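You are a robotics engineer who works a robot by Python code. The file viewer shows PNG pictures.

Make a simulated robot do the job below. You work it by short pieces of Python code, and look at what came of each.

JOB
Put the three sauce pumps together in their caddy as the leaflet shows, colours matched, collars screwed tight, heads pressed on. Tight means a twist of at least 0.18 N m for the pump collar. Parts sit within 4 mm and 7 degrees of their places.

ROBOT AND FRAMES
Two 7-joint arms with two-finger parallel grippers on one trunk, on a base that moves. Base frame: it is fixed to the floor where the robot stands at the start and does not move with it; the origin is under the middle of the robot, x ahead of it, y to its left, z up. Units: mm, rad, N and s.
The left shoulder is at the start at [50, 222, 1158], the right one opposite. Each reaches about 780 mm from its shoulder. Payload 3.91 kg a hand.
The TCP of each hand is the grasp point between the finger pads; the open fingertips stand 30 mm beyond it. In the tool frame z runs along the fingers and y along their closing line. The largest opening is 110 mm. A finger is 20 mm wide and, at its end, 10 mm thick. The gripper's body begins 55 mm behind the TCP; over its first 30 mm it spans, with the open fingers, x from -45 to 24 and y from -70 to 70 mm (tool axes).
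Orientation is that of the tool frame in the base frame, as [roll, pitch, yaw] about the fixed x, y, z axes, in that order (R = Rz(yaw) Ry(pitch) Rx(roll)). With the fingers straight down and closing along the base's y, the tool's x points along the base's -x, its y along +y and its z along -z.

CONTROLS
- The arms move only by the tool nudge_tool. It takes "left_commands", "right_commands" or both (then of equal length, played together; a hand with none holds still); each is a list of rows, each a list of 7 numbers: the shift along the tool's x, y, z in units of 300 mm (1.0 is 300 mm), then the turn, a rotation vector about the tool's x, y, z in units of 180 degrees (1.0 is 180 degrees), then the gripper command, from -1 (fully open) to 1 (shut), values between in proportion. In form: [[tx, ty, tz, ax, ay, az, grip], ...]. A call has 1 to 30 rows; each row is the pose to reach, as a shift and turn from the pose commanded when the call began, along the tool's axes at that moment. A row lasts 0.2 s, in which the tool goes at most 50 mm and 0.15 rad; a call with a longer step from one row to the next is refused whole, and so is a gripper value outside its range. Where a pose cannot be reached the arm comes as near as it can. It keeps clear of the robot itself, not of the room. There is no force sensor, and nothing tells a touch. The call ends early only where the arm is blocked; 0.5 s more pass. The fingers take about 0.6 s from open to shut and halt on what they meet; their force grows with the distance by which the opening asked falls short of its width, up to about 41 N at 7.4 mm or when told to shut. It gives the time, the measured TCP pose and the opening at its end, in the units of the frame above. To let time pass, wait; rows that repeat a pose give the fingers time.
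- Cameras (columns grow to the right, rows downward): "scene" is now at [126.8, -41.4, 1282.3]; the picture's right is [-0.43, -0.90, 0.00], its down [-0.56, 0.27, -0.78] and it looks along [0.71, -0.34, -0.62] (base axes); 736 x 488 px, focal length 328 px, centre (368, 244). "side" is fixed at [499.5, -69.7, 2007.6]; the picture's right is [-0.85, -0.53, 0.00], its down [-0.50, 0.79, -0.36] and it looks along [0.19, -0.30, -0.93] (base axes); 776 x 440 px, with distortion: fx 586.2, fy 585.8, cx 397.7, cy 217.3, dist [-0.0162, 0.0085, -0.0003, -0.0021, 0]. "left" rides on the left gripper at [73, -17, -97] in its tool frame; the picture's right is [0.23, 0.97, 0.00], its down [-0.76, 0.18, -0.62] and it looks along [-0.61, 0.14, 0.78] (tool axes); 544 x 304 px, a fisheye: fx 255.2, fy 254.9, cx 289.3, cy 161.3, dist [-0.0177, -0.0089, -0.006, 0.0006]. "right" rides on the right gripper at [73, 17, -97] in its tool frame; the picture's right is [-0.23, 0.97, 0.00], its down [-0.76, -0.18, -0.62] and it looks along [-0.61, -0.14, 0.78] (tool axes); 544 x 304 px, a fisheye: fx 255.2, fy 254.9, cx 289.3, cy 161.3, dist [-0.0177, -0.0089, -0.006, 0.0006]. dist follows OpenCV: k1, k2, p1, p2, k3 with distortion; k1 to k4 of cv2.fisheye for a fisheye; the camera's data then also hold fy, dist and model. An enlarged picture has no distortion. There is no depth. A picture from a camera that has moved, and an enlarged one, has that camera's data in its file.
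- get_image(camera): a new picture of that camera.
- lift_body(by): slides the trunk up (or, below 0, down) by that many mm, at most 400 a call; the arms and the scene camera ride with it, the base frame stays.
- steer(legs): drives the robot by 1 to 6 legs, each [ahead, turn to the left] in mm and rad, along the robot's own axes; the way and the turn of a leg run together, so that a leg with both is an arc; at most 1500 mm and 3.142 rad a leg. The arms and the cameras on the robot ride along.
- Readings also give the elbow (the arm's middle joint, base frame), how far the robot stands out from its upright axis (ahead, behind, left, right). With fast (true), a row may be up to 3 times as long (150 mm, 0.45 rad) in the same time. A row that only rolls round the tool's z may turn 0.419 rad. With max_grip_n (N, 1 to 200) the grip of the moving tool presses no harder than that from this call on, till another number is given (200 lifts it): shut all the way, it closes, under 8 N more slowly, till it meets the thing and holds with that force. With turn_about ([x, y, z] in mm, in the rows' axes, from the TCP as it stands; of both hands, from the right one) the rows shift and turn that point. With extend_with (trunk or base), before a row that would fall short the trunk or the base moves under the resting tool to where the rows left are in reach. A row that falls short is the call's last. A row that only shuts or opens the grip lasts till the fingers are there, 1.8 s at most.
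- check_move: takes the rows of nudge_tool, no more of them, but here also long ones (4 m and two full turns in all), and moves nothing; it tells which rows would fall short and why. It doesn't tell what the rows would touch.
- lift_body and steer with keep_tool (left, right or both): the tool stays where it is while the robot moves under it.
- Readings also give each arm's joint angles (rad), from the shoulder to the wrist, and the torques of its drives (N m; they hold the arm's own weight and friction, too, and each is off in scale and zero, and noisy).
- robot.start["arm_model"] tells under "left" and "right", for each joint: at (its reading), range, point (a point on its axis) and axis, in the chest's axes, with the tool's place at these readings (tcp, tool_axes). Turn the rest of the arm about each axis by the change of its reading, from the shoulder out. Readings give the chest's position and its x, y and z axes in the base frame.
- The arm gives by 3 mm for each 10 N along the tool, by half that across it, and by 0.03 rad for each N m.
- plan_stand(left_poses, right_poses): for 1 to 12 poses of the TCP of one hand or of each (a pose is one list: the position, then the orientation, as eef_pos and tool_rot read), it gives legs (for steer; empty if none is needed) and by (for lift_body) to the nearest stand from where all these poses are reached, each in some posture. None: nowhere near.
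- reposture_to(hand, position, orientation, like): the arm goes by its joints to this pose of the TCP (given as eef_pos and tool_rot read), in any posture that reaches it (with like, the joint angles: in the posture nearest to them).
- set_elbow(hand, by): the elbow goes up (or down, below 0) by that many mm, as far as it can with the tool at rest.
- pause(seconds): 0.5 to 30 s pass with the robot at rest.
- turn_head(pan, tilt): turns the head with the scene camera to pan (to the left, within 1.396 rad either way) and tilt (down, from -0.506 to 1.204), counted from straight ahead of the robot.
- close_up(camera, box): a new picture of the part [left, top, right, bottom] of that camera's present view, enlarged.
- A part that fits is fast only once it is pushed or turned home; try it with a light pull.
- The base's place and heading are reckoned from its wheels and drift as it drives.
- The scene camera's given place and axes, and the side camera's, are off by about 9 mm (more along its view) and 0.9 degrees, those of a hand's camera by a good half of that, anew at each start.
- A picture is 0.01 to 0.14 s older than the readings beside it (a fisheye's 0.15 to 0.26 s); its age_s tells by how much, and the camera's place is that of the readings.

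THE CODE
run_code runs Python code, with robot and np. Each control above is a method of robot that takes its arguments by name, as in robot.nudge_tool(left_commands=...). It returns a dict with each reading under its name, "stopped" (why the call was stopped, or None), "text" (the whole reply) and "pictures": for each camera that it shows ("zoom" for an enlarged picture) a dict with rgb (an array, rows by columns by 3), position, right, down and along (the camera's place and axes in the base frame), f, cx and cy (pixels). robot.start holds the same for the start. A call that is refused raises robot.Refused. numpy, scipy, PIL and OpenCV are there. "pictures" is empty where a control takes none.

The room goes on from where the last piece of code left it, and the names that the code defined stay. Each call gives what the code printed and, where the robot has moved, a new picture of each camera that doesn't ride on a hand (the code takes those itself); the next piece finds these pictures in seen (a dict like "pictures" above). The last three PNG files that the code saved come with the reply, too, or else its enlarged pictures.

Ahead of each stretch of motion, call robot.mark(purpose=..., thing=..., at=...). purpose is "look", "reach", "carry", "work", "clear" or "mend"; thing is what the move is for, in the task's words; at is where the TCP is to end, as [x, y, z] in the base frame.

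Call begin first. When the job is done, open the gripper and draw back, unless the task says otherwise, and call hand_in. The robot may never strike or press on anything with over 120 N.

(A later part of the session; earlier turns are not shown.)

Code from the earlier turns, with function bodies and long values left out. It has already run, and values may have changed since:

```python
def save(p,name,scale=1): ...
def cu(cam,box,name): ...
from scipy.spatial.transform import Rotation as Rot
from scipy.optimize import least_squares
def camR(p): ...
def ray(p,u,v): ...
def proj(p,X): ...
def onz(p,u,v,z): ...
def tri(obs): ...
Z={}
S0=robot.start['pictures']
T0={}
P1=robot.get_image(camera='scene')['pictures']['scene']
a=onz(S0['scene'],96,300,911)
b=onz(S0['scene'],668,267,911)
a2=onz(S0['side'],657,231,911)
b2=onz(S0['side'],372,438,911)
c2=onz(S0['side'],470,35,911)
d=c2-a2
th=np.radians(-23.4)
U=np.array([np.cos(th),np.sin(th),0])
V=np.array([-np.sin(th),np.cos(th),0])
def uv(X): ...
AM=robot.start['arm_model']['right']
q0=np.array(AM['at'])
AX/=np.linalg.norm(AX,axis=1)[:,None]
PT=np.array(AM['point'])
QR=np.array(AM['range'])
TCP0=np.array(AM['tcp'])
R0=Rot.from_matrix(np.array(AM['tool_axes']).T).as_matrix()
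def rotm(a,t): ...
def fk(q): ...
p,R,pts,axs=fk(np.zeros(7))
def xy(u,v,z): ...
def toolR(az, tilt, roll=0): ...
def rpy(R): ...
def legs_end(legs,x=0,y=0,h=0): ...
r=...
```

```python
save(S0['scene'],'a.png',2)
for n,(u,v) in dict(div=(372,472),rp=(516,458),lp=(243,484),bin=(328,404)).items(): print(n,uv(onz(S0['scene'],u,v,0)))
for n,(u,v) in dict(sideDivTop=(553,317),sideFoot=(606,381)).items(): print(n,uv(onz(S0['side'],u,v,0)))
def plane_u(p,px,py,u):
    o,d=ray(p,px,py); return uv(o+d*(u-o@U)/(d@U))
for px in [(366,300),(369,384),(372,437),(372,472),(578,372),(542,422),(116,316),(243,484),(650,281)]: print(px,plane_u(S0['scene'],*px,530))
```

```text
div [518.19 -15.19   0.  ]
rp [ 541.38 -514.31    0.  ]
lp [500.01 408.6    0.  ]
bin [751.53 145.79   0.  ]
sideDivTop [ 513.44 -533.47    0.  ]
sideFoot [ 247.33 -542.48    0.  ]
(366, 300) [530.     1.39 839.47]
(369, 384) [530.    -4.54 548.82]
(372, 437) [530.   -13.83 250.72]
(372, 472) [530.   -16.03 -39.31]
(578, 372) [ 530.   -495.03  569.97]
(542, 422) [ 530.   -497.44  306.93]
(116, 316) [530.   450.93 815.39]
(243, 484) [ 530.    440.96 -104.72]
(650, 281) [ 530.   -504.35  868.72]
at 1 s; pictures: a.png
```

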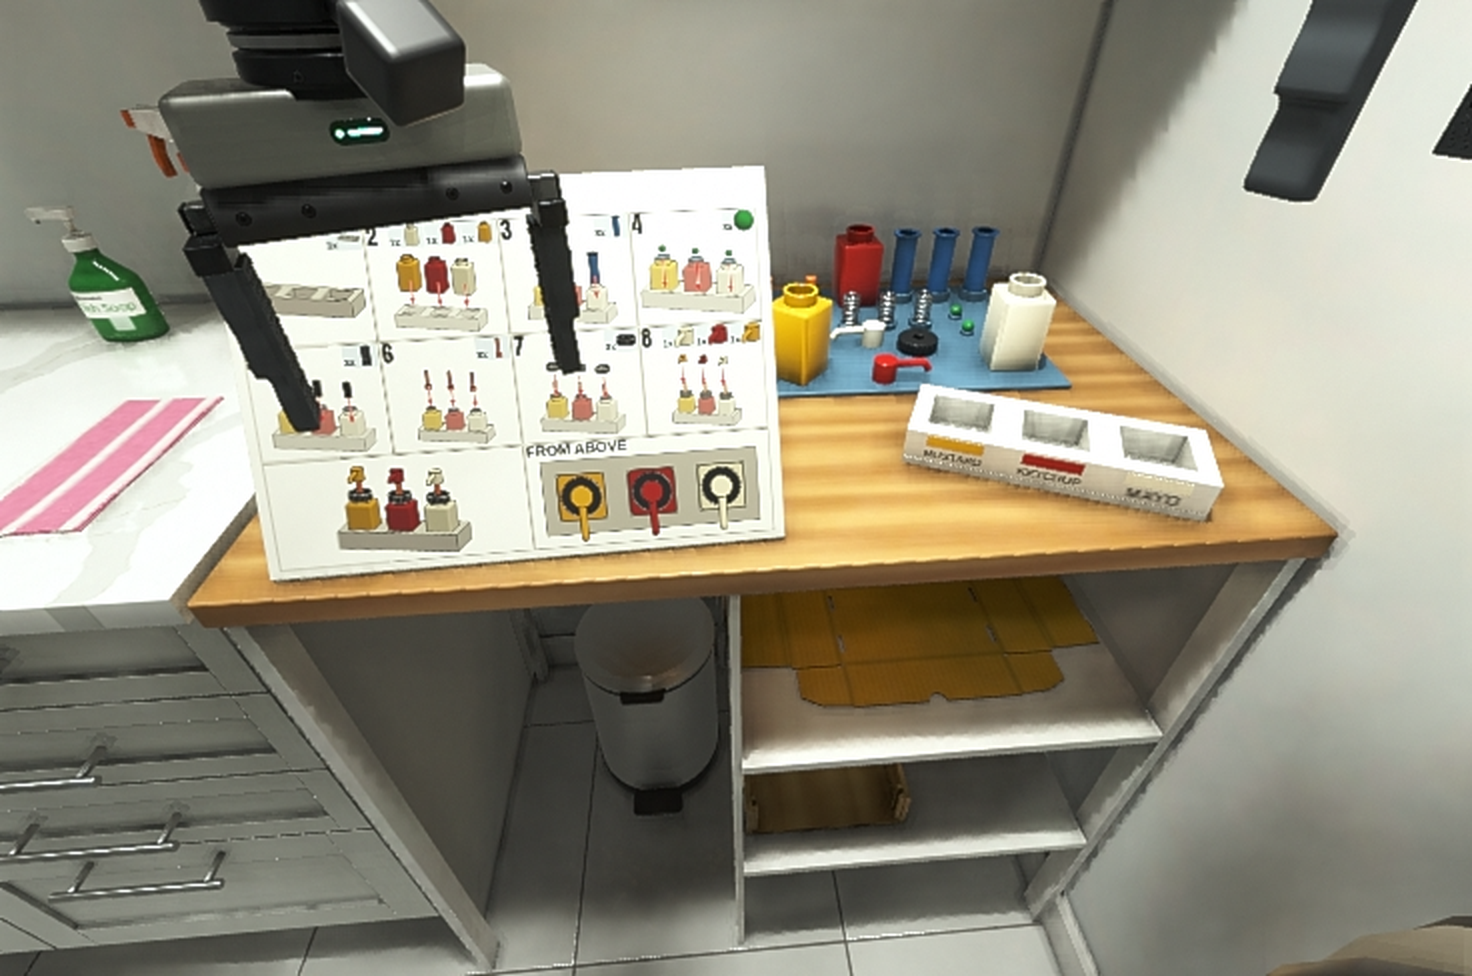

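```python
import time
def Rz(a): return rotm([0,0,1],a)
SH=np.array([50,-222.2,0.])
def swivel(pts):
    s,e,w=pts[1],pts[3],pts[5]; n=(w-s)/np.linalg.norm(w-s); up=np.array([0,0,1.]); up=up-n*(up@n); up/=np.linalg.norm(up); rt=np.cross(n,up)
    d=e-s; return np.degrees(np.arctan2(d@up,d@rt))  # 0: out to the right, 90: up
def ik(p,R,sw,qi,lim=True):
    def f(q):
        pp,RR,pts,_=fk(q)
        return np.r_[(pp-p)/100,Rot.from_matrix(RR@R.T).as_rotvec(),0.2*np.radians((swivel(pts)-sw+180)%360-180)]
    s=least_squares(f,np.clip(qi,QR[:,0]+1e-3,QR[:,1]-1e-3),bounds=(QR[:,0],QR[:,1]),max_nfev=60)
    return s.x,np.linalg.norm(s.fun[:6])*100
def segd(P,a,b):
    t=np.clip(((P-a)@(b-a))/((b-a)@(b-a)),0,1); return np.linalg.norm(P-a-np.outer(t,b-a),axis=1).min()
LE=np.array([T0['leafBR']+(T0['leafTR']-T0['leafBR'])*t for t in np.linspace(0,1,12)]+[T0['leafTR']+V*s for s in range(20,400,20)])
def evalpose(stand,P,R,sw,qi):
    C,h=stand; Rc=Rz(h)
    q,e=ik(Rc.T@(P-C),Rc.T@R,sw,qi); pp,RR,pts,_=fk(q); W=pts@Rc.T+C
    leaf=min(segd(LE,W[1],W[3]),segd(LE,W[3],W[5]),segd(LE,W[5],P))
    return q,e,uv(W[3]),leaf,np.linalg.norm(W[5]-W[1])
stand=(xy(200,-60,1158),np.radians(55-23.4))
print('shoulder',uv(Rz(stand[1])@SH+stand[0]))
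cadc=(T0['cBL']+T0['cBR']+T0['cFL']+T0['cFR'])/4; cl=(T0['cBL']+T0['cFL']-T0['cBR']-T0['cFR'])/2; cl[2]=0; cl/=np.linalg.norm(cl)
pk=[cadc+cl*83,cadc,cadc-cl*83]
tests=[('bar3',T0['bar3']+[0,0,20],-40,30),('bar1',T0['bar1']+[0,0,20],-30,25),('red',T0['redneck']+[0,0,15],-25,25),('col1',T0['col1']+[0,0,15],-10,30),('col2',T0['col2']+[0,0,15],-20,30),
 ('pl1',T0['pl1']+[0,0,10],-10,10),('ballA',T0['ballA']+[0,0,25],-40,10),('yhead',T0['yhead']+[0,0,10],-23,0),('sp1',T0['sp1']+[0,0,20],-23,0)]
for i in range(3):
    for tl in (0,30):
        tests.append((f'pk{i}',np.r_[pk[i][:2],1040 if tl==0 else 1130],-47,tl))
for n,P,az,tl in tests:
    for sw in (10,40):
        q,e,el,leaf,D=evalpose(stand,P,toolR(az,tl),sw,np.array([0.5,1.8,0.2,1.5,1.8,-1.5,2.5]))
        print(n,tl,sw,q,'err %.1f'%e,el.round(),'leaf %.0f D %.0f'%(leaf,D))
```

```text
shoulder [ 410.69 -146.49 1158.  ]
bar3 30 10 [ 1.93  1.39 -1.92  0.15  1.66 -1.22  3.  ] err 18.2 [ 688. -254. 1178.] leaf 203 D 587
bar3 30 40 [-0.31  1.93 -0.83  0.63  2.86 -0.83  3.  ] err 14.5 [ 666. -276. 1241.] leaf 229 D 569
bar1 25 10 [ 1.83  1.22 -1.91  0.14  1.76 -1.36  3.  ] err 21.8 [ 702. -206. 1182.] leaf 170 D 587
bar1 25 40 [ 1.89  1.21 -2.3   0.15  2.09 -1.34  3.  ] err 21.5 [ 702. -207. 1183.] leaf 170 D 587
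red 25 10 [ 1.78  1.12 -1.79  0.14  1.7  -1.41  3.  ] err 26.8 [ 706. -177. 1184.] leaf 146 D 587
red 25 40 [ 1.82  1.11 -2.07  0.15  1.94 -1.4   3.  ] err 26.6 [ 706. -176. 1184.] leaf 145 D 587
col1 30 10 [ 0.78  0.65  0.45  1.04  0.15 -1.48  3.  ] err 14.7 [ 664. -109. 1005.] leaf 85 D 528
col1 30 40 [ 0.76  0.71  0.37  1.01  0.27 -1.47  3.  ] err 19.6 [ 669. -124. 1011.] leaf 97 D 532
col2 30 10 [ 0.68  0.71  0.64  1.08  0.09 -1.5   3.  ] err 14.4 [ 663. -141. 1000.] leaf 110 D 523
col2 30 40 [ 1.53  1.   -2.09  0.14  2.22 -1.23  3.  ] err 36.0 [ 708. -141. 1142.] leaf 112 D 587
pl1 10 10 [ 0.95  0.53  0.45  1.14 -0.12 -2.    3.  ] err 12.6 [ 664.  -59. 1026.] leaf 43 D 515
pl1 10 40 [ 1.62  0.78 -1.63  0.15  1.67 -1.71  3.  ] err 40.9 [ 700.  -74. 1167.] leaf 48 D 587
ballA 10 10 [ 1.41  1.35 -1.46  0.14  1.69 -1.54  3.  ] err 28.6 [ 693. -243. 1147.] leaf 191 D 587
ballA 10 40 [-0.3   1.94 -0.86  0.85  2.86 -0.97  3.  ] err 22.3 [ 665. -277. 1242.] leaf 230 D 550
yhead 0 10 [-0.46  2.29 -0.34  1.73  2.86 -0.58  3.  ] err 65.9 [ 656. -194. 1321.] leaf 106 D 410
yhead 0 40 [-0.47  2.31 -0.34  1.73  2.86 -0.58  3.  ] err 65.8 [ 655. -190. 1324.] leaf 104 D 410
sp1 0 10 [ 1.58  1.08 -1.64  0.14  1.68 -1.81  3.  ] err 32.3 [ 709. -162. 1158.] leaf 131 D 587
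sp1 0 40 [-0.63  2.15 -0.47  0.97  2.86 -1.14  3.  ] err 22.1 [ 680. -205. 1273.] leaf 194 D 536
pk0 0 10 [ 0.36  2.57 -1.34  1.99  2.86 -1.08  3.  ] err 66.9 [ 511. -315. 1383.] leaf 199 D 353
pk0 0 40 [ 0.35  2.57 -1.33  1.99  2.86 -1.08  3.  ] err 66.9 [ 513. -312. 1384.] leaf 199 D 353
pk0 30 10 [ 0.82  2.57 -1.13  1.85  2.62 -1.43  3.  ] err 121.8 [ 459. -387. 1328.] leaf 195 D 385
pk0 30 40 [ 0.76  2.57 -1.14  1.83  2.66 -1.43  3.  ] err 121.7 [ 465. -378. 1338.] leaf 195 D 389
pk1 0 10 [ 0.28  2.57 -1.54  1.88  2.86 -1.22  3.  ] err 60.2 [ 520. -302. 1388.] leaf 253 D 378
pk1 0 40 [ 0.26  2.57 -1.53  1.88  2.86 -1.21  3.  ] err 60.1 [ 522. -299. 1389.] leaf 253 D 377
pk1 30 10 [ 2.53  2.57 -0.94  2.51  1.24 -2.01  3.  ] err 101.8 [ 469. -369.  968.] leaf 251 D 219
pk1 30 40 [ 2.5   2.57 -0.94  2.51  1.24 -2.01  3.  ] err 102.0 [ 467. -373.  972.] leaf 251 D 219
pk2 0 10 [ 0.21  2.57 -1.75  1.81  2.86 -1.2   2.98] err 53.8 [ 526. -293. 1391.] leaf 253 D 394
pk2 0 40 [ 0.19  2.57 -1.75  1.81  2.86 -1.19  2.98] err 53.6 [ 529. -289. 1392.] leaf 253 D 392
pk2 30 10 [ 2.85  2.57 -0.78  2.51  0.9  -2.01  3.  ] err 95.0 [ 505. -315.  931.] leaf 231 D 219
pk2 30 40 [ 2.84  2.57 -0.78  2.51  0.9  -2.01  3.  ] err 95.1 [ 504. -317.  932.] leaf 232 D 219
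at 1 s; pictures: none, as the robot has not moved
```

```python
RT0=np.diag([-1.,1,-1])
def wrap(a): return (a+np.pi)%(2*np.pi)-np.pi
def aik(p,R,sw,flip=False):
    W=p-190*R[:,2]; d=W-SH; D=np.linalg.norm(d)
    a=np.array([20,0,-297.6]); b=np.array([-20,0,-288.0]); la,lb=np.linalg.norm(a),np.linalg.norm(b)
    c=(D*D-la*la-lb*lb)/(2*la*lb)
    if abs(c)>1: return None
    q4=np.arccos(c)+np.arctan2(20,297.6)+np.arctan2(20,288.0)
    R4=rotm([0,-1,0],q4); w0=a+R4@b; n0=w0/np.linalg.norm(w0); e0=a-n0*(a@n0); e0/=np.linalg.norm(e0)
    n=d/D; up=np.array([0,0,1.]); up=up-n*(up@n); up/=np.linalg.norm(up); rt=np.cross(n,up); e=rt*np.cos(np.radians(sw))+up*np.sin(np.radians(sw))
    R3=np.array([n,e,np.cross(n,e)]).T@np.array([n0,e0,np.cross(n0,e0)])
    y,x,z=Rot.from_matrix(R3).as_euler('YXZ'); s1=np.array([-y,-x,-z]); s2=wrap(np.array([-y+np.pi,np.pi+x,-z+np.pi]))
    Rw=(R3@R4).T@R@RT0.T
    z1,y1,z2=Rot.from_matrix(Rw).as_euler('ZYZ'); w=np.array([-z1,-y1,-z2])
    if flip: w=wrap(np.array([w[0]+np.pi,-w[1],w[2]+np.pi]))
    qs=[np.r_[s,q4,w] for s in (s1,s2)]
    m=[np.minimum(q-QR[:,0],QR[:,1]-q).min() for q in qs]
    return qs[int(np.argmax(m))],max(m),SH+R3@a,W
r=robot.start
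print(aik(TCP0,R0,swivel(fk(q0)[2])),swivel(fk(q0)[2]),q0)
def scan(stand,P,R,flip=False):
    C,h=stand; Rc=Rz(h); out=[]
    for sw in range(-60,121,10):
        s=aik(Rc.T@(P-C),Rc.T@R,sw,flip)
        if s is None: return None
        q,m,E,W=s; E=Rc@E+C; W=Rc@W+C; S=Rc@SH+C
        leaf=min(segd(LE,S,E),segd(LE,E,W),segd(LE,W,P))
        out.append((sw,m,leaf,uv(E),q,np.linalg.norm(W-S)))
    return out
def rep(n,stand,G,az,tl,off=20,roll=180):
    R=toolR(az,tl,roll); P=G-off*R[:,2]; o=scan(stand,P,R)
    if o is None: print(n,tl,'out of reach'); return
    ok=[x for x in o if x[1]>0.08]; x=[x for x in o if x[0]==10][0]
    print(n,az,tl,'D %.0f'%x[5],'sw ok',(ok[0][0],ok[-1][0]) if ok else None,'@10: leaf %.0f'%x[2],x[3].round(),x[4])
for zc in (1158,1218):
  stand=(xy(210,-10,zc),np.radians(40-23.4)); print('shoulder',uv(Rz(stand[1])@SH+stand[0]))
  for n,k,az,tl in [('bar3','bar3',-40,30),('bar1','bar1',-33,30),('red','redneck',-25,25),('col1','col1',-15,25),('col2','col2',-20,25),('pl1','pl1',-10,10),('ballA','ballA',-40,15),('yhead','yhead',0,0),('sp1','sp1',-23,0),('sp3','sp3',-23,5),('yb','yneck',-23,0),('wb','whneck',-23,0)]:
    rep(n,stand,T0[k],az,tl)
  for i in range(3):
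    for z,az,tl in [(1020,-47,0),(1120,-47,0),(1020,-47,30),(1120,-47,30),(1120,-90,30),(1120,0,30)]:
        rep(f'pk{i} z{z}',stand,np.r_[pk[i][:2],z],az,tl)
```

```text
(array([ 0.37,  2.23,  0.22,  1.88,  2.41, -1.89,  0.4 ]), np.float64(0.11374577902271943), array([   0.63, -454.  ,  181.11]), array([ 253.28, -362.32,  286.5 ])) 12.710463473438484 [ 0.37  2.23  0.22  1.88  2.41 -1.89  0.4 ]
shoulder [ 391.13 -148.08 1158.  ]
bar3 -40 30 D 569 sw ok (-60, 120) @10: leaf 243 [ 642. -307. 1185.] [ 1.97  1.31 -2.11  0.63  1.59 -1.06  0.32]
bar1 -33 30 D 543 sw ok (-60, 120) @10: leaf 241 [ 646. -300. 1191.] [ 2.    1.28 -2.12  0.91  1.49 -1.08  0.54]
red -25 25 D 551 sw ok (-60, 120) @10: leaf 222 [ 663. -265. 1197.] [ 1.92  1.15 -2.02  0.84  1.59 -1.17  0.42]
col1 -15 25 D 551 sw ok (-60, 40) @10: leaf 133 [ 687. -183. 1155.] [ 1.58  0.88 -1.76  0.84  1.47 -1.06  0.57]
col2 -20 25 D 547 sw ok (-60, 120) @10: leaf 186 [ 676. -235. 1156.] [ 1.58  1.06 -1.77  0.88  1.49 -1.04  0.52]
pl1 -10 10 D 533 sw ok (-60, 120) @10: leaf 128 [ 684. -191. 1193.] [ 1.78  0.9  -1.86  1.    1.66 -1.38  0.55]
ballA -40 15 D 538 sw ok (-60, 120) @10: leaf 252 [ 623. -336. 1162.] [ 1.77  1.44 -1.95  0.96  1.57 -1.21  0.53]
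yhead 0 0 D 439 sw ok (-30, 50) @10: leaf 81 [ 675. -236. 1186.] [ 1.78  1.05 -1.9   1.59  1.67 -1.43  0.8 ]
sp1 -23 0 D 548 sw ok (-50, 120) @10: leaf 213 [ 667. -260. 1180.] [ 1.77  1.14 -1.91  0.87  1.73 -1.51  0.4 ]
sp3 -23 5 D 541 sw ok (-60, 120) @10: leaf 246 [ 637. -315. 1181.] [ 1.97  1.34 -2.12  0.94  1.71 -1.42  0.26]
yb -23 0 D 437 sw ok (-20, 120) @10: leaf 146 [ 636. -305. 1224.] [-0.8   1.89  0.8   1.6   1.79 -1.54  0.95]
wb -23 0 D 481 sw ok (-20, 120) @10: leaf 269 [ 547. -395. 1221.] [ 0.74  1.87 -0.82  1.36  1.79 -1.57  0.27]
pk0 z1020 -47 0 D 290 sw ok (-10, 120) @10: leaf 194 [ 457. -427. 1239.] [ 1.08  2.16 -1.01  2.24  1.87 -1.52  1.26]
pk0 z1120 -47 0 D 330 sw ok (0, 120) @10: leaf 195 [ 447. -412. 1284.] [ 0.88  2.25 -0.59  2.09  2.13 -1.69  1.19]
pk0 z1020 -47 30 D 183 sw ok None @10: leaf 175 [ 429. -435. 1231.] [ 1.19  2.24 -1.08  2.64  1.32 -1.46  1.61]
pk0 z1120 -47 30 D 229 sw ok None @10: leaf 188 [ 407. -422. 1274.] [ 1.04  2.34 -0.56  2.48  1.75 -1.56  1.44]
pk0 z1120 -90 30 D 271 sw ok (20, 30) @10: leaf 159 [ 513. -395. 1274.] [ 0.66  2.05 -0.26  2.32  1.77 -2.01  2.31]
pk0 z1120 0 30 D 255 sw ok (-40, 120) @10: leaf 199 [ 319. -413. 1274.] [ 1.15  2.64 -0.84  2.38  2.09 -1.11  0.21]
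pk1 z1020 -47 0 D 292 sw ok (-10, 120) @10: leaf 269 [ 373. -435. 1239.] [ 1.22  2.43 -1.19  2.24  1.87 -1.52  0.96]
pk1 z1120 -47 0 D 331 sw ok (0, 120) @10: leaf 269 [ 369. -417. 1284.] [ 1.04  2.49 -0.82  2.08  2.13 -1.69  0.89]
pk1 z1020 -47 30 D 185 sw ok None @10: leaf 254 [ 296. -421. 1230.] [ 1.31  2.69 -1.27  2.64  1.35 -1.23  1.2 ]
pk1 z1120 -47 30 D 230 sw ok None @10: leaf 268 [ 283. -401. 1274.] [ 1.18  2.76 -0.81  2.47  1.82 -1.34  1.02]
pk1 z1120 -90 30 D 250 sw ok (10, 10) @10: leaf 236 [ 400. -423. 1274.] [ 1.05  2.37 -0.66  2.4   1.73 -1.87  2.  ]
pk1 z1120 0 30 D 280 sw ok (-40, 120) @10: leaf 269 [ 248. -383. 1273.] [ 1.19  2.9  -1.04  2.28  2.25 -1.12 -0.23]
pk2 z1020 -47 0 D 315 sw ok (110, 120) @10: leaf 269 [ 311. -424. 1238.] [ 1.27  2.64 -1.3   2.14  1.86 -1.52  0.64]
pk2 z1120 -47 0 D 352 sw ok (120, 120) @10: leaf 269 [ 313. -407. 1283.] [ 1.11  2.68 -1.    1.99  2.09 -1.7   0.58]
pk2 z1020 -47 30 D 220 sw ok None @10: leaf 269 [ 216. -379. 1229.] [ 1.34  2.99 -1.4   2.51  1.46 -1.05  0.74]
pk2 z1120 -47 30 D 260 sw ok (110, 120) @10: leaf 269 [ 213. -358. 1274.] [ 1.2   3.04 -1.03  2.36  1.89 -1.19  0.6 ]
pk2 z1120 -90 30 D 255 sw ok (120, 120) @10: leaf 269 [ 296. -406. 1274.] [ 1.17  2.72 -0.88  2.38  1.67 -1.67  1.63]
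pk2 z1120 0 30 D 325 sw ok (120, 120) @10: leaf 269 [ 218. -363. 1272.] [ 1.2   3.02 -1.2   2.1   2.34 -1.2  -0.59]
shoulder [ 391.13 -148.08 1218.  ]
bar3 -40 30 D 569 sw ok (-60, 120) @10: leaf 259 [ 643. -307. 1214.] [ 1.57  1.33 -1.75  0.63  1.55 -0.96  0.34]
bar1 -33 30 D 543 sw ok (-60, 120) @10: leaf 255 [ 648. -300. 1220.] [ 1.65  1.3  -1.83  0.91  1.42 -0.98  0.57]
red -25 25 D 550 sw ok (-60, 120) @10: leaf 230 [ 664. -267. 1227.] [ 1.68  1.17 -1.84  0.85  1.53 -1.07  0.45]
col1 -15 25 D 559 sw ok (-60, 40) @10: leaf 125 [ 686. -172. 1183.] [ 1.41  0.84 -1.68  0.76  1.43 -0.96  0.56]
col2 -20 25 D 555 sw ok (-60, 40) @10: leaf 179 [ 677. -225. 1184.] [ 1.38  1.02 -1.64  0.8   1.45 -0.94  0.51]
pl1 -10 10 D 533 sw ok (-60, 40) @10: leaf 133 [ 686. -190. 1222.] [ 1.61  0.91 -1.79  1.    1.6  -1.28  0.57]
ballA -40 15 D 545 sw ok (-60, 120) @10: leaf 267 [ 627. -328. 1190.] [ 1.09  1.4  -1.33  0.9   1.52 -1.11  0.52]
yhead 0 0 D 445 sw ok (-40, 50) @10: leaf 81 [ 678. -231. 1214.] [ 1.58  1.05 -1.81  1.56  1.58 -1.33  0.8 ]
sp1 -23 0 D 550 sw ok (-60, 120) @10: leaf 214 [ 669. -257. 1208.] [ 1.52  1.14 -1.73  0.85  1.69 -1.41  0.39]
sp3 -23 5 D 543 sw ok (-60, 120) @10: leaf 261 [ 640. -312. 1210.] [ 1.51  1.35 -1.71  0.92  1.66 -1.32  0.26]
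yb -23 0 D 432 sw ok (-20, 120) @10: leaf 146 [ 641. -306. 1254.] [ 2.07  1.3  -2.17  1.62  1.69 -1.45  0.97]
wb -23 0 D 476 sw ok (-30, 120) @10: leaf 298 [ 549. -399. 1251.] [ 1.03  1.81 -1.17  1.39  1.71 -1.47  0.29]
pk0 z1020 -47 0 D 282 sw ok (-20, 120) @10: leaf 194 [ 465. -432. 1269.] [ 1.22  2.11 -1.31  2.28  1.68 -1.43  1.3 ]
pk0 z1120 -47 0 D 303 sw ok (-10, 120) @10: leaf 195 [ 452. -422. 1318.] [ 1.    2.2  -0.83  2.19  1.99 -1.58  1.23]
pk0 z1020 -47 30 D 179 sw ok None @10: leaf 175 [ 445. -439. 1257.] [ 1.32  2.17 -1.5   2.66  0.98 -1.43  1.7 ]
pk0 z1120 -47 30 D 197 sw ok None @10: leaf 188 [ 418. -431. 1309.] [ 1.13  2.29 -0.85  2.6   1.51 -1.49  1.55]
pk0 z1120 -90 30 D 245 sw ok (10, 40) @10: leaf 159 [ 523. -400. 1307.] [ 0.76  1.97 -0.53  2.42  1.61 -1.93  2.4 ]
pk0 z1120 0 30 D 227 sw ok None @10: leaf 199 [ 324. -424. 1308.] [ 1.23  2.6  -1.09  2.49  1.85 -1.01  0.28]
pk1 z1020 -47 0 D 283 sw ok (-20, 120) @10: leaf 269 [ 380. -442. 1269.] [ 1.33  2.39 -1.45  2.27  1.68 -1.43  1.  ]
pk1 z1120 -47 0 D 304 sw ok (-10, 120) @10: leaf 272 [ 370. -428. 1318.] [ 1.15  2.46 -1.03  2.19  1.98 -1.58  0.93]
pk1 z1020 -47 30 D 180 sw ok None @10: leaf 254 [ 309. -432. 1257.] [ 1.41  2.62 -1.63  2.65  1.   -1.2   1.29]
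pk1 z1120 -47 30 D 198 sw ok None @10: leaf 268 [ 289. -413. 1309.] [ 1.26  2.72 -1.06  2.59  1.57 -1.26  1.13]
pk1 z1120 -90 30 D 221 sw ok None @10: leaf 236 [ 410. -432. 1308.] [ 1.14  2.32 -0.93  2.51  1.54 -1.79  2.09]
pk1 z1120 0 30 D 255 sw ok (-40, 120) @10: leaf 277 [ 249. -395. 1307.] [ 1.27  2.87 -1.24  2.38  2.04 -1.01 -0.19]
pk2 z1020 -47 0 D 307 sw ok (110, 120) @10: leaf 299 [ 315. -432. 1268.] [ 1.37  2.61 -1.52  2.18  1.68 -1.43  0.68]
pk2 z1120 -47 0 D 327 sw ok (110, 120) @10: leaf 299 [ 311. -418. 1317.] [ 1.2   2.66 -1.17  2.1   1.96 -1.59  0.62]
pk2 z1020 -47 30 D 217 sw ok None @10: leaf 299 [ 222. -391. 1256.] [ 1.43  2.95 -1.67  2.52  1.16 -1.    0.83]
pk2 z1120 -47 30 D 232 sw ok None @10: leaf 299 [ 213. -370. 1308.] [ 1.28  3.02 -1.24  2.47  1.65 -1.1   0.68]
pk2 z1120 -90 30 D 226 sw ok None @10: leaf 299 [ 300. -417. 1308.] [ 1.25  2.68 -1.12  2.49  1.47 -1.6   1.73]
pk2 z1120 0 30 D 303 sw ok (120, 120) @10: leaf 299 [ 215. -373. 1304.] [ 1.29  3.01 -1.36  2.19  2.17 -1.09 -0.58]
at 1 s; pictures: none, as the robot has not moved
```

```python
def mintilt(stand,G,off=20,Dmax=568):
    C,h=stand; S=Rz(h)@SH+C; az=np.degrees(np.arctan2(*(G-S)[[1,0]]))
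    for t in range(0,60):
        R=toolR(az,t,180)
        if np.linalg.norm(G-(190+off)*R[:,2]-S)<Dmax: return t,az
    return 60,az
def bestplace(stand,i,tl,zs=(1025,1125)):
    C,h=stand; Rc=Rz(h); best=(-9,)
    for az in range(-140,41,15):
        R=toolR(az,tl,180); ms=[]; sws=[]
        for z in zs:
            P=np.r_[pk[i][:2],z]-20*R[:,2]; b=(-9,0)
            for sw in range(-40,41,10):
                s=aik(Rc.T@(P-C),Rc.T@R,sw)
                if s is None: continue
                E=uv(Rc@s[2]+C)
                if E[1]<-440 or E[2]<1060: continue
                b=max(b,(s[1],sw))
            ms.append(b[0]); sws.append(b[1])
        best=max(best,(round(min(ms),2),az,sws))
    return best
t0=time.time()
for psi,bv in [(23,40),(23,0),(30,20),(35,10),(40,-10),(40,30),(50,-30)]:
  for zc in (1090,1158,1230):
    stand=(xy(212,bv,zc),np.radians(psi-23.4))
    ts={k:mintilt(stand,T0[k]+[0,0,10])[0] for k in ['bar3','bar2','bar1','redneck','col1','col2','ballA','pl1','sp3']}
    print(psi,bv,zc,uv(Rz(stand[1])@SH+stand[0]).round(),list(ts.values()),bestplace(stand,0,ts['bar3']),bestplace(stand,1,ts['bar2']),bestplace(stand,2,ts['bar1']),bestplace(stand,2,0))
print(time.time()-t0)
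```

```text
23 40 1090 [ 345. -145. 1090.] [48, 43, 40, 37, 34, 33, 20, 15, 12] (np.float64(0.41), 40, [0, -10]) (np.float64(0.37), 40, [-20, -10]) (np.float64(0.27), 40, [-20, -10]) (np.float64(0.16), 40, [10, 10])
23 40 1158 [ 345. -145. 1158.] [46, 41, 37, 35, 34, 33, 20, 13, 11] (np.float64(0.41), 40, [10, -30]) (np.float64(0.31), 40, [-10, -10]) (np.float64(0.25), 40, [-20, -10]) (np.float64(0.29), 40, [10, 10])
23 40 1230 [ 345. -145. 1230.] [48, 42, 38, 35, 39, 37, 22, 13, 11] (np.float64(0.42), 40, [0, -20]) (np.float64(0.33), 40, [20, -30]) (np.float64(0.29), -125, [40, 30]) (np.float64(0.34), 40, [10, 10])
23 0 1090 [ 345. -185. 1090.] [44, 40, 38, 37, 37, 34, 17, 18, 10] (np.float64(0.16), -80, [40, 40]) (np.float64(0.13), -110, [40, 40]) (np.float64(0.15), -110, [30, 30]) (np.float64(0.12), 40, [30, 10])
23 0 1158 [ 345. -185. 1158.] [42, 38, 36, 34, 38, 35, 17, 16, 9] (np.float64(0.17), -95, [30, 40]) (np.float64(0.19), -110, [40, 40]) (np.float64(0.18), -140, [40, 40]) (np.float64(0.2), 40, [30, 20])
23 0 1230 [ 345. -185. 1230.] [43, 39, 36, 34, 42, 39, 19, 16, 10] (np.float64(0.19), 25, [-30, 30]) (np.float64(0.18), -110, [30, 40]) (np.float64(0.23), -125, [40, 30]) (np.float64(0.18), 40, [40, 30])
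30 20 1090 [ 366. -147. 1090.] [41, 36, 33, 31, 28, 27, 14, 10, 6] (np.float64(0.27), 40, [0, -10]) (np.float64(0.18), 40, [-10, -10]) (np.float64(0.13), 40, [-20, -20]) (np.float64(0.1), 40, [0, 10])
30 20 1158 [ 366. -147. 1158.] [39, 34, 31, 28, 28, 26, 14, 7, 5] (np.float64(0.28), 40, [-20, 0]) (np.float64(0.19), 40, [-30, -10]) (np.float64(0.16), -140, [30, 30]) (np.float64(0.17), 40, [0, 0])
30 20 1230 [ 366. -147. 1230.] [39, 34, 31, 27, 31, 29, 16, 7, 5] (np.float64(0.32), 40, [20, -30]) (np.float64(0.21), 40, [-30, -30]) (np.float64(0.26), -140, [20, 30]) (np.float64(0.22), 40, [-10, 0])
35 10 1090 [ 380. -143. 1090.] [37, 33, 29, 27, 23, 22, 11, 6, 3] (np.float64(0.22), 40, [-10, -20]) (np.float64(0.12), 40, [-20, -20]) (np.float64(0.05), -80, [-10, -10]) (np.float64(0.05), 40, [0, 0])
35 10 1158 [ 380. -143. 1158.] [35, 30, 27, 24, 23, 22, 10, 4, 1] (np.float64(0.21), 40, [-20, -30]) (np.float64(0.18), -125, [30, 30]) (np.float64(0.11), -140, [20, 20]) (np.float64(0.08), 40, [-10, 0])
35 10 1230 [ 380. -143. 1230.] [35, 30, 26, 23, 26, 25, 12, 3, 2] (np.float64(0.25), 40, [-30, -30]) (np.float64(0.21), -125, [20, 30]) (np.float64(0.2), -140, [20, 20]) (np.float64(0.09), 40, [-10, -10])
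40 -10 1090 [ 393. -148. 1090.] [33, 29, 26, 23, 20, 19, 7, 3, 0] (np.float64(0.1), -95, [30, 30]) (np.float64(0.03), 40, [-20, -20]) (np.float64(-0.02), -80, [-20, -10]) (np.float64(-0.04), 40, [-10, 0])
40 -10 1158 [ 393. -148. 1158.] [30, 26, 23, 20, 20, 18, 6, 1, 0] (np.float64(0.19), -110, [40, 30]) (np.float64(0.11), -125, [30, 20]) (np.float64(0.02), -125, [10, 10]) (np.float64(0.02), 40, [-20, -10])
40 -10 1230 [ 393. -148. 1230.] [30, 26, 22, 19, 22, 21, 8, 0, 0] (np.float64(0.21), 40, [-30, -30]) (np.float64(0.16), -125, [40, 20]) (np.float64(0.11), -140, [20, 10]) (np.float64(-0.04), 40, [-20, -10])
40 30 1090 [ 393. -108. 1090.] [37, 32, 28, 24, 18, 19, 10, 0, 2] (np.float64(0.11), -95, [30, 30]) (np.float64(0.06), -95, [10, 10]) (np.float64(-0.02), -125, [10, 10]) (np.float64(-0.05), 40, [-10, 0])
40 30 1158 [ 393. -108. 1158.] [35, 29, 25, 21, 18, 18, 10, 0, 0] (np.float64(0.16), -110, [40, 30]) (np.float64(0.11), -125, [20, 20]) (np.float64(0.03), -140, [10, 10]) (np.float64(0.02), 40, [-20, -10])
40 30 1230 [ 393. -108. 1230.] [35, 29, 25, 20, 20, 20, 12, 0, 1] (np.float64(0.17), 40, [-30, -40]) (np.float64(0.2), -125, [40, 20]) (np.float64(0.09), -140, [10, 10]) (np.float64(-0.02), 40, [-30, -10])
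50 -30 1090 [ 414. -135. 1090.] [28, 24, 21, 18, 14, 13, 3, 0, 0] (np.float64(0.03), -80, [20, 20]) (np.float64(-0.04), -110, [10, 10]) (np.float64(-0.16), -110, [-10, -10]) (np.float64(-0.18), 40, [-20, -10])
50 -30 1158 [ 414. -135. 1158.] [26, 21, 18, 15, 13, 12, 2, 0, 0] (np.float64(0.12), -125, [40, 30]) (np.float64(0.02), -125, [10, 10]) (np.float64(-0.13), 25, [-30, -40]) (np.float64(-0.14), 40, [-30, -20])
50 -30 1230 [ 414. -135. 1230.] [25, 21, 17, 14, 15, 14, 4, 0, 0] (np.float64(0.1), 25, [-30, -40]) (np.float64(0.11), -140, [10, 10]) (np.float64(-0.03), -5, [-40, -40]) (np.float64(-0.17), 40, [-30, -30])
8.159706354141235
at 1 s; pictures: none, as the robot has not moved
```

```python
def Rof(r,h='right'): return Rot.from_euler('xyz',r[h+'_tool_rot']).as_matrix()
def rows_from(p0,Rs,wps):
    return [list(np.r_[Rs.T@(p-p0)/300,Rot.from_matrix(Rs.T@R).as_rotvec()/np.pi,g]) for p,R,g in wps]
pC=np.array(robot.start['right_eef_pos']); RC=Rof(robot.start); CH=np.array([0,0,1158.5])
def emu(stand,seq):
    C,h=stand; Rc=Rz(h)
    wps=[(Rc.T@(G-20*R[:,2]-C)+CH,Rc.T@R,0) for G,R in seq]
    try: return robot.check_move(right_commands=rows_from(pC,RC,wps))['text']
    except robot.Refused as e: return 'REF '+str(e)
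def up(P,z): return np.r_[P[:2],z]
for psi,bv,zc in [(23,40,1158),(28,25,1158),(28,25,1230),(33,15,1230)]:
    stand=(xy(212,bv,zc),np.radians(psi-23.4)); print('---',psi,bv,zc)
    for k,i,az2 in [('bar1',2,-47),('bar1',2,-90),('bar1',2,-125),('bar3',0,-110),('bar3',0,20),('bar2',1,20),('ballC',2,-23)]:
        t,az=mintilt(stand,T0[k]+[0,0,10]); R1=toolR(az,t,180); R2=toolR(az2,t,180)
        seq=[(up(T0[k],1060),R1),(T0[k],R1),(T0[k]+[0,0,20],R1),(up(pk[i]*0.3+T0[k]*0.7,1130),toolR(az,t,180)),(up(pk[i],1125),R2),(up(pk[i],1025),R2)]
        print(k,i,az2,t,emu(stand,seq))
```

```text
--- 23 40 1158
bar1 2 -47 37 every row is in reach
bar1 2 -90 37 every row is in reach
bar1 2 -125 37 every row is in reach
bar3 0 -110 46 every row is in reach
bar3 0 20 46 every row is in reach
bar2 1 20 41 every row is in reach
ballC 2 -23 6 right hand would fall short: row 2 (row 2: joint 1, 5 at its end (1 is at the shoulder); short by 12.0 mm and 0.0 rad; another posture of the arm reaches the last pose; with extend_with the robot looks for a place from which the rows are in reach)
--- 28 25 1158
bar1 2 -47 32 every row is in reach
bar1 2 -90 32 every row is in reach
bar1 2 -125 32 every row is in reach
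bar3 0 -110 40 every row is in reach
bar3 0 20 40 every row is in reach
bar2 1 20 36 every row is in reach
ballC 2 -23 2 every row is in reach
--- 28 25 1230
bar1 2 -47 32 right hand would fall short: row 2, 3, 6 (row 2: joint 1 at its end (1 is at the shoulder); short by 45.0 mm and 0.0 rad; another posture of the arm reaches the last pose; with extend_with the robot looks for a place from which the rows are in reach)
bar1 2 -90 32 right hand would fall short: row 2, 3 (row 2: joint 1 at its end (1 is at the shoulder); short by 45.0 mm and 0.0 rad; another posture of the arm reaches the last pose; with extend_with the robot looks for a place from which the rows are in reach)
bar1 2 -125 32 right hand would fall short: row 2, 3 (row 2: joint 1 at its end (1 is at the shoulder); short by 45.0 mm and 0.0 rad; another posture of the arm reaches the last pose; with extend_with the robot looks for a place from which the rows are in reach)
bar3 0 -110 41 right hand would fall short: row 2, 3 (row 2: joint 1 at its end (1 is at the shoulder); short by 35.0 mm and 0.0 rad; another posture of the arm reaches the last pose; with extend_with the robot looks for a place from which the rows are in reach)
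bar3 0 20 41 right hand would fall short: row 2, 3 (row 2: joint 1 at its end (1 is at the shoulder); short by 35.0 mm and 0.0 rad; another posture of the arm reaches the last pose; with extend_with the robot looks for a place from which the rows are in reach)
bar2 1 20 36 right hand would fall short: row 2, 3 (row 2: joint 1 at its end (1 is at the shoulder); short by 38.0 mm and 0.0 rad; another posture of the arm reaches the last pose; with extend_with the robot looks for a place from which the rows are in reach)
ballC 2 -23 4 right hand would fall short: row 2, 3 (row 2: joint 1, 5 at its end (1 is at the shoulder); short by 46.0 mm and 0.0 rad; another posture of the arm reaches the last pose; with extend_with the robot looks for a place from which the rows are in reach)
--- 33 15 1230
bar1 2 -47 28 right hand would fall short: row 2, 6 (row 2: joint 1 at its end (1 is at the shoulder); short by 20.0 mm and 0.0 rad; another posture of the arm reaches the last pose; with extend_with the robot looks for a place from which the rows are in reach)
bar1 2 -90 28 right hand would fall short: row 2 (row 2: joint 1 at its end (1 is at the shoulder); short by 20.0 mm and 0.0 rad; another posture of the arm reaches the last pose; with extend_with the robot looks for a place from which the rows are in reach)
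bar1 2 -125 28 right hand would fall short: row 2 (row 2: joint 1 at its end (1 is at the shoulder); short by 20.0 mm and 0.0 rad; another posture of the arm reaches the last pose; with extend_with the robot looks for a place from which the rows are in reach)
bar3 0 -110 37 right hand would fall short: row 2 (row 2: joint 1 at its end (1 is at the shoulder); short by 7.0 mm and 0.0 rad; another posture of the arm reaches the last pose; with extend_with the robot looks for a place from which the rows are in reach)
bar3 0 20 37 right hand would fall short: row 2 (row 2: joint 1 at its end (1 is at the shoulder); short by 7.0 mm and 0.0 rad; another posture of the arm reaches the last pose; with extend_with the robot looks for a place from which the rows are in reach)
bar2 1 20 32 right hand would fall short: row 2, 6 (row 2: joint 1 at its end (1 is at the shoulder); short by 12.0 mm and 0.0 rad; another posture of the arm reaches the last pose; with extend_with the robot looks for a place from which the rows are in reach)
ballC 2 -23 0 right hand would fall short: row 2, 3 (row 2: joint 1, 5 at its end (1 is at the shoulder); short by 35.0 mm and 0.0 rad; another posture of the arm reaches the last pose; with extend_with the robot looks for a place from which the rows are in reach)
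at 1 s; pictures: scene, side
```

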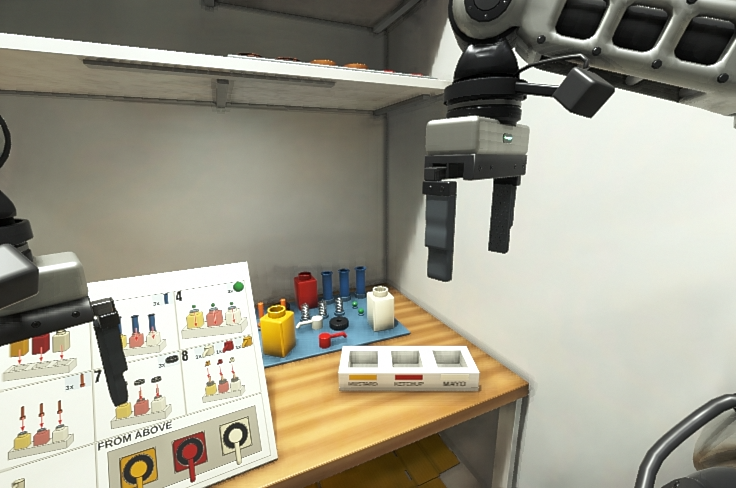

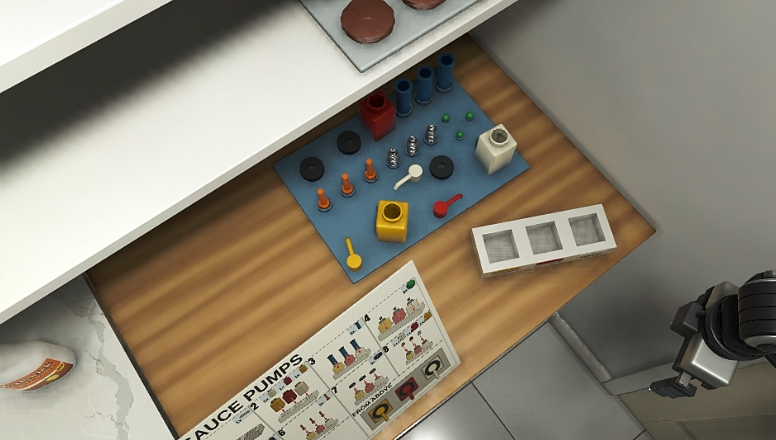

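```python
from scipy.optimize import fsolve
def wallv(u): return -516+(u-517)*0.040
tgt=xy(212,45,0); hT=np.radians(29-23.4)
def clearance(legs):
    x=y=h=0; m=1e9; mu=0
    for d,t in legs:
        for i in range(20):
            x,y,h=legs_end([(d/20,t/20)],x,y,h)
            e=uv(Rz(h)@np.array([1.6,-457,0])+[x,y,0]); m=min(m,e[1]-69-wallv(e[0])); mu=max(mu,uv(np.array([x,y,0]))[0])
    return round(m),round(mu)
a=np.arctan2(tgt[1],tgt[0]); print('turn-drive-turn',a,clearance([(0,a),(np.hypot(*tgt[:2]),0),(0,hT-a)]))
for d1 in (40,80,110,140):
    def f(x):
        e=legs_end([(d1,x[0]),(x[1],x[2])]); return [e[0]-tgt[0],e[1]-tgt[1],(e[2]-hT)*200]
    x=fsolve(f,[-0.3,120,0.4]); print(d1,x,clearance([(d1,x[0]),(x[1],x[2])]))
z=cu('scene',[500,250,736,488],'a.png')
z=cu('side',[520,180,776,440],'b.png')
```

```text
turn-drive-turn -0.19924732196703357 (17, 212)
40 [ -0.48 179.62   0.58] (14, 212)
80 [ -0.46 139.29   0.56] (20, 212)
110 [ -0.45 109.05   0.54] (25, 212)
140 [-0.43 78.8   0.53] (31, 212)
at 1 s; pictures: a.png, b.png
```

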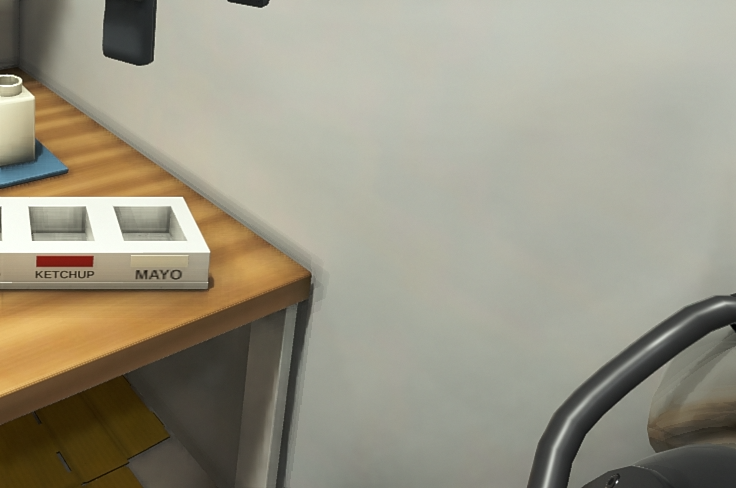

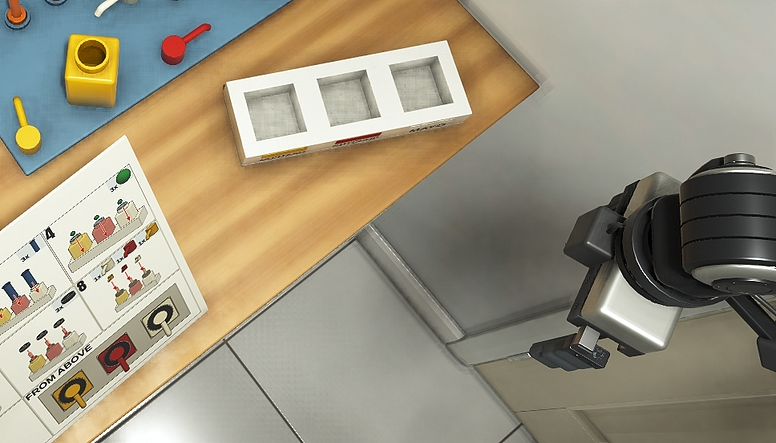

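```python
tgt=xy(210,52,0); d1=150
def f(x):
    e=legs_end([(d1,x[0]),(x[1],x[2])]); return [e[0]-tgt[0],e[1]-tgt[1],(e[2]-hT)*200]
x=fsolve(f,[-0.3,120,0.4]); legs=[[d1,float(x[0])],[float(x[1]),float(x[2])]]; print(legs,clearance(legs))
robot.mark(purpose='reach',thing='mustard bottle: step up to the desk',at=[500,-380,1324])
r=robot.lift_body(by=70); print(r['stopped'],r['chest position'])
r=robot.steer(legs=legs); print(r['text'])
r=robot.turn_head(pan=-0.85,tilt=0.62); LR=r
```

```text
[[150, -0.36169584878629024], [67.80876786580517, 0.4594342868979727]] (38, 210)
None [0.3, -0.3, 1228.8]
time: 5.8
left_eef_pos: [651.1, -17.9, 1223.6]
left_tool_rot: [3.141, 0.0, -3.04]
left_grip_width: 109.9
left_joint angles: [1.904, 0.082, -1.398, 1.257, -1.304, 1.855, -1.897]
left_joint torques: [12.49, 2.22, 6.12, -0.19, 0.1, 0.12, 0.12]
left_elbow: [518.3, 223.6, 1332.1]
right_eef_pos: [502.3, -370.3, 1324.8]
right_tool_rot: [3.141, 0.001, -3.039]
right_grip_width: 110.3
right_joint angles: [0.372, 2.236, 0.22, 1.878, 2.407, -1.894, 0.396]
right_joint torques: [4.04, 10.67, 4.59, -4.43, -0.03, 0.0, -0.06]
right_elbow: [257.4, -489.6, 1409.2]
trunk travel left (down, up): [-470.0, 13.0]
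robot x, y, heading: [214.4, -36.0, 0.102]
stands out: [482.0, 293.0, 293.0, 526.0]
chest position: [213.1, -36.4, 1228.7]
chest axes: [[0.9947, 0.1026, 0.0], [-0.1026, 0.9947, -0.0001], [0.0, 0.0001, 1.0]]
head pan, tilt: [-0.801, 0.25]
at 7 s; pictures: scene, side
```

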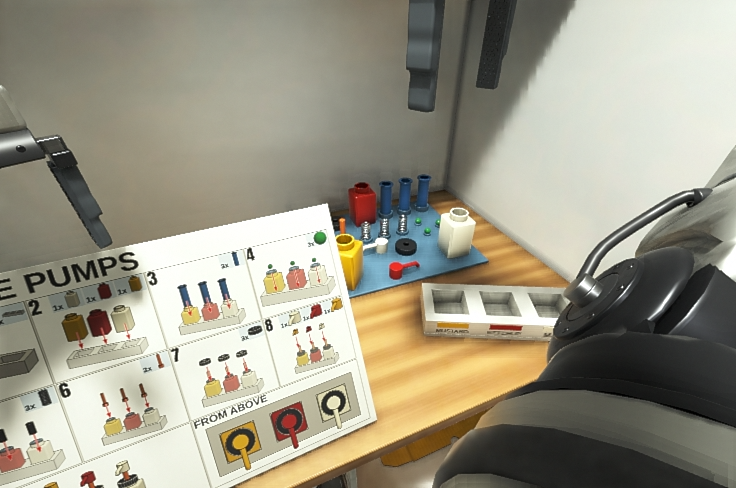

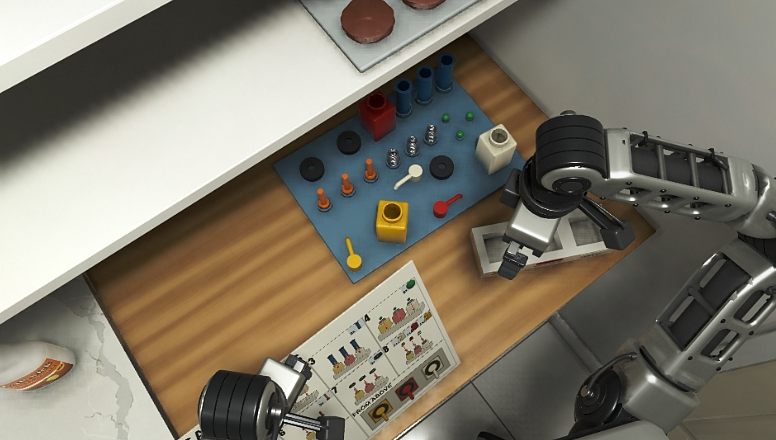

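```python
print(LR['text'])
r=robot.get_image(camera='right'); H1=r['pictures']['right']; save(H1,'a.png',2); print(r.keys())
print({k:v for k,v in H1.items() if k!='rgb'})
z=cu('right',[150,60,420,240],'b.png'); print(z['rgb'].shape,{k:v for k,v in z.items() if k!='rgb'})
Rr=Rof(LR); print(Rr.T@(H1['position']-LR['right_eef_pos']), Rr.T@camR(H1))
r=robot.get_image(camera='left'); save(r['pictures']['left'],'c.png',2)
```

```text
time: 7.1
left_eef_pos: [651.3, -17.7, 1223.8]
left_tool_rot: [3.141, 0.0, -3.038]
left_grip_width: 109.9
left_joint angles: [1.904, 0.082, -1.398, 1.257, -1.304, 1.855, -1.897]
left_joint torques: [11.87, 1.43, 6.22, -0.06, 0.06, 0.06, 0.05]
left_elbow: [518.3, 223.6, 1332.1]
right_eef_pos: [502.6, -370.3, 1324.7]
right_tool_rot: [3.141, 0.001, -3.039]
right_grip_width: 110.3
right_joint angles: [0.372, 2.236, 0.222, 1.878, 2.407, -1.894, 0.396]
right_joint torques: [3.9, 11.42, 4.69, -4.6, 0.0, 0.04, -0.07]
right_elbow: [257.4, -489.6, 1409.2]
trunk travel left (down, up): [-470.0, 13.0]
robot x, y, heading: [214.6, -36.0, 0.102]
stands out: [482.0, 293.0, 293.0, 526.0]
chest position: [213.3, -36.5, 1228.7]
chest axes: [[0.9947, 0.1029, 0.0], [-0.1029, 0.9947, 0.0], [0.0, 0.0, 1.0]]
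head pan, tilt: [-0.85, 0.621]
dict_keys(['stopped', 'text', 'taken', 'pictures'])
{'position': array([ 426.6, -362.4, 1421.2]), 'right': array([ 0.13,  0.99, -0.  ]), 'down': array([ 0.78, -0.1 ,  0.62]), 'along': array([ 0.62, -0.08, -0.78]), 'f': 255.2, 'cx': 289.3, 'cy': 161.3, 'fy': 254.9, 'dist': array([-0.02, -0.01, -0.01,  0.  ]), 'model': 'fisheye', 'age_s': 0.196}
(544, 544, 3) {'position': array([ 426.6, -362.4, 1421.2]), 'right': array([ 0.13,  0.99, -0.  ]), 'down': array([ 0.78, -0.1 ,  0.62]), 'along': array([ 0.62, -0.08, -0.78]), 'f': 430.5, 'cx': 282.8, 'cy': 297.1, 'age_s': 0.196}
[ 74.69  15.7  -96.57] [[-0.23 -0.76 -0.61]
 [ 0.97 -0.18 -0.14]
 [ 0.   -0.62  0.78]]
at 7 s; pictures: a.png, b.png, c.png
```

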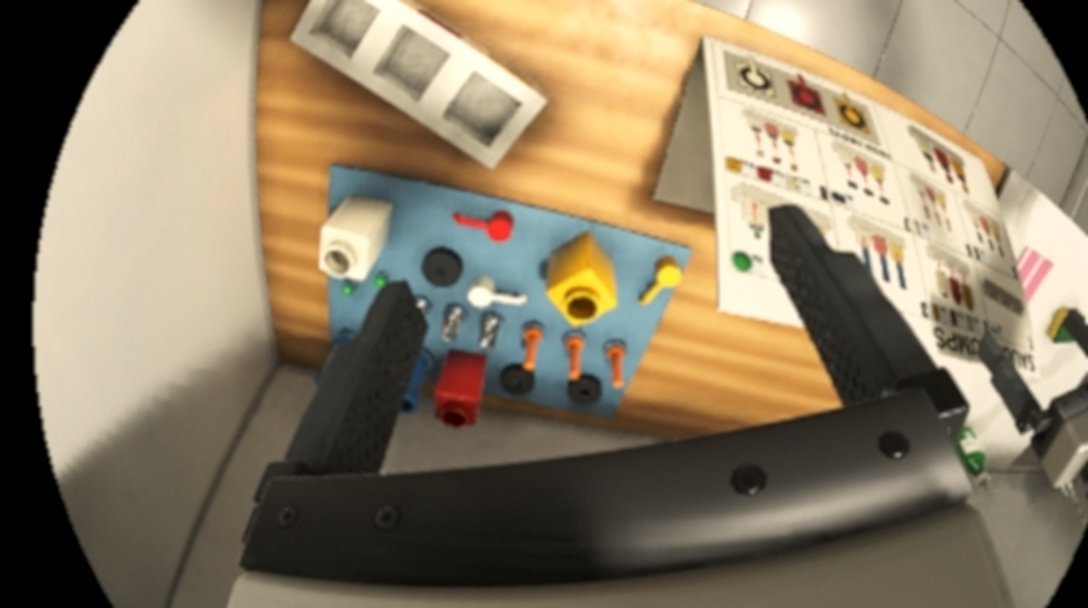

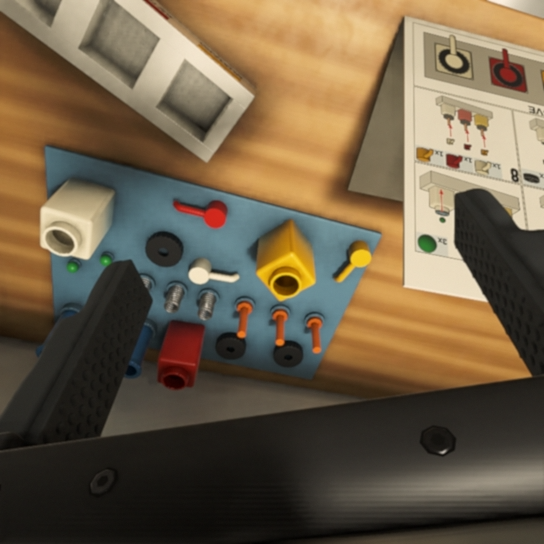

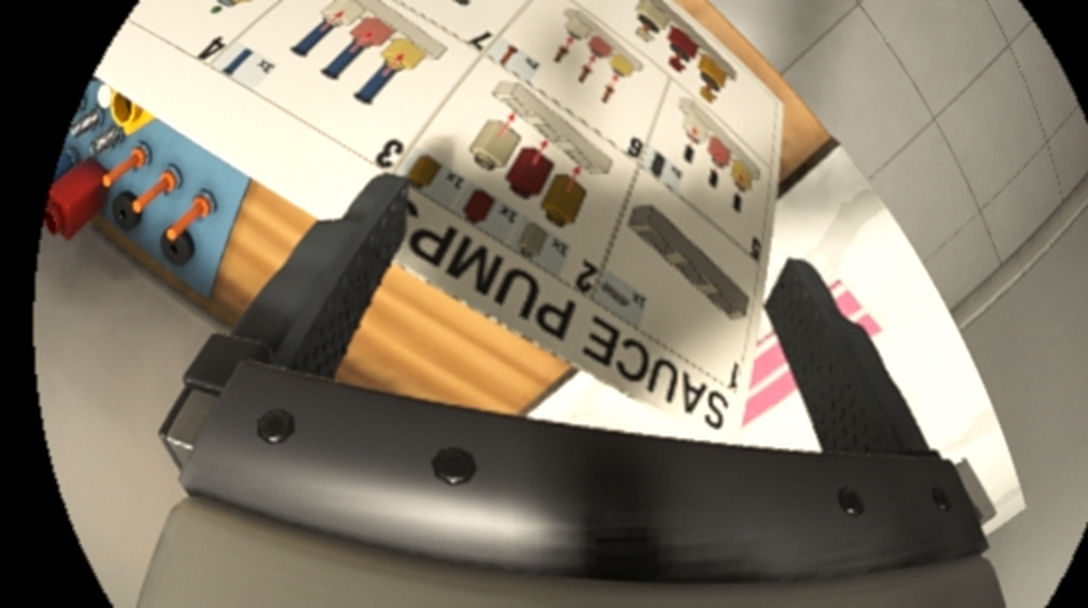

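```python
def tcp_of(r): return np.array(r['right_eef_pos'],float),Rof(r)
def shot(cam,box,name=None):
    z=dict(robot.close_up(camera=cam,box=[int(round(b)) for b in box])['pictures']['zoom']); z['cam']=cam; z['tcp']=tcp_of(LR); z['t']=LR['time']; z['w']=LR['right_grip_width']
    if name: save(z,name)
    return z
for k in Z:
    Z[k]['cam']='side' if k.startswith('sd') else 'scene0'
Z['s1_mat']=shot('scene',[335,168,495,290],'a.png')
Z['s1_cad']=shot('scene',[410,265,575,350],'b.png')
Z['h1_cad']=shot('right',[140,0,280,90],'c.png')
```

```text
at 7 s; pictures: a.png, b.png, c.png
```

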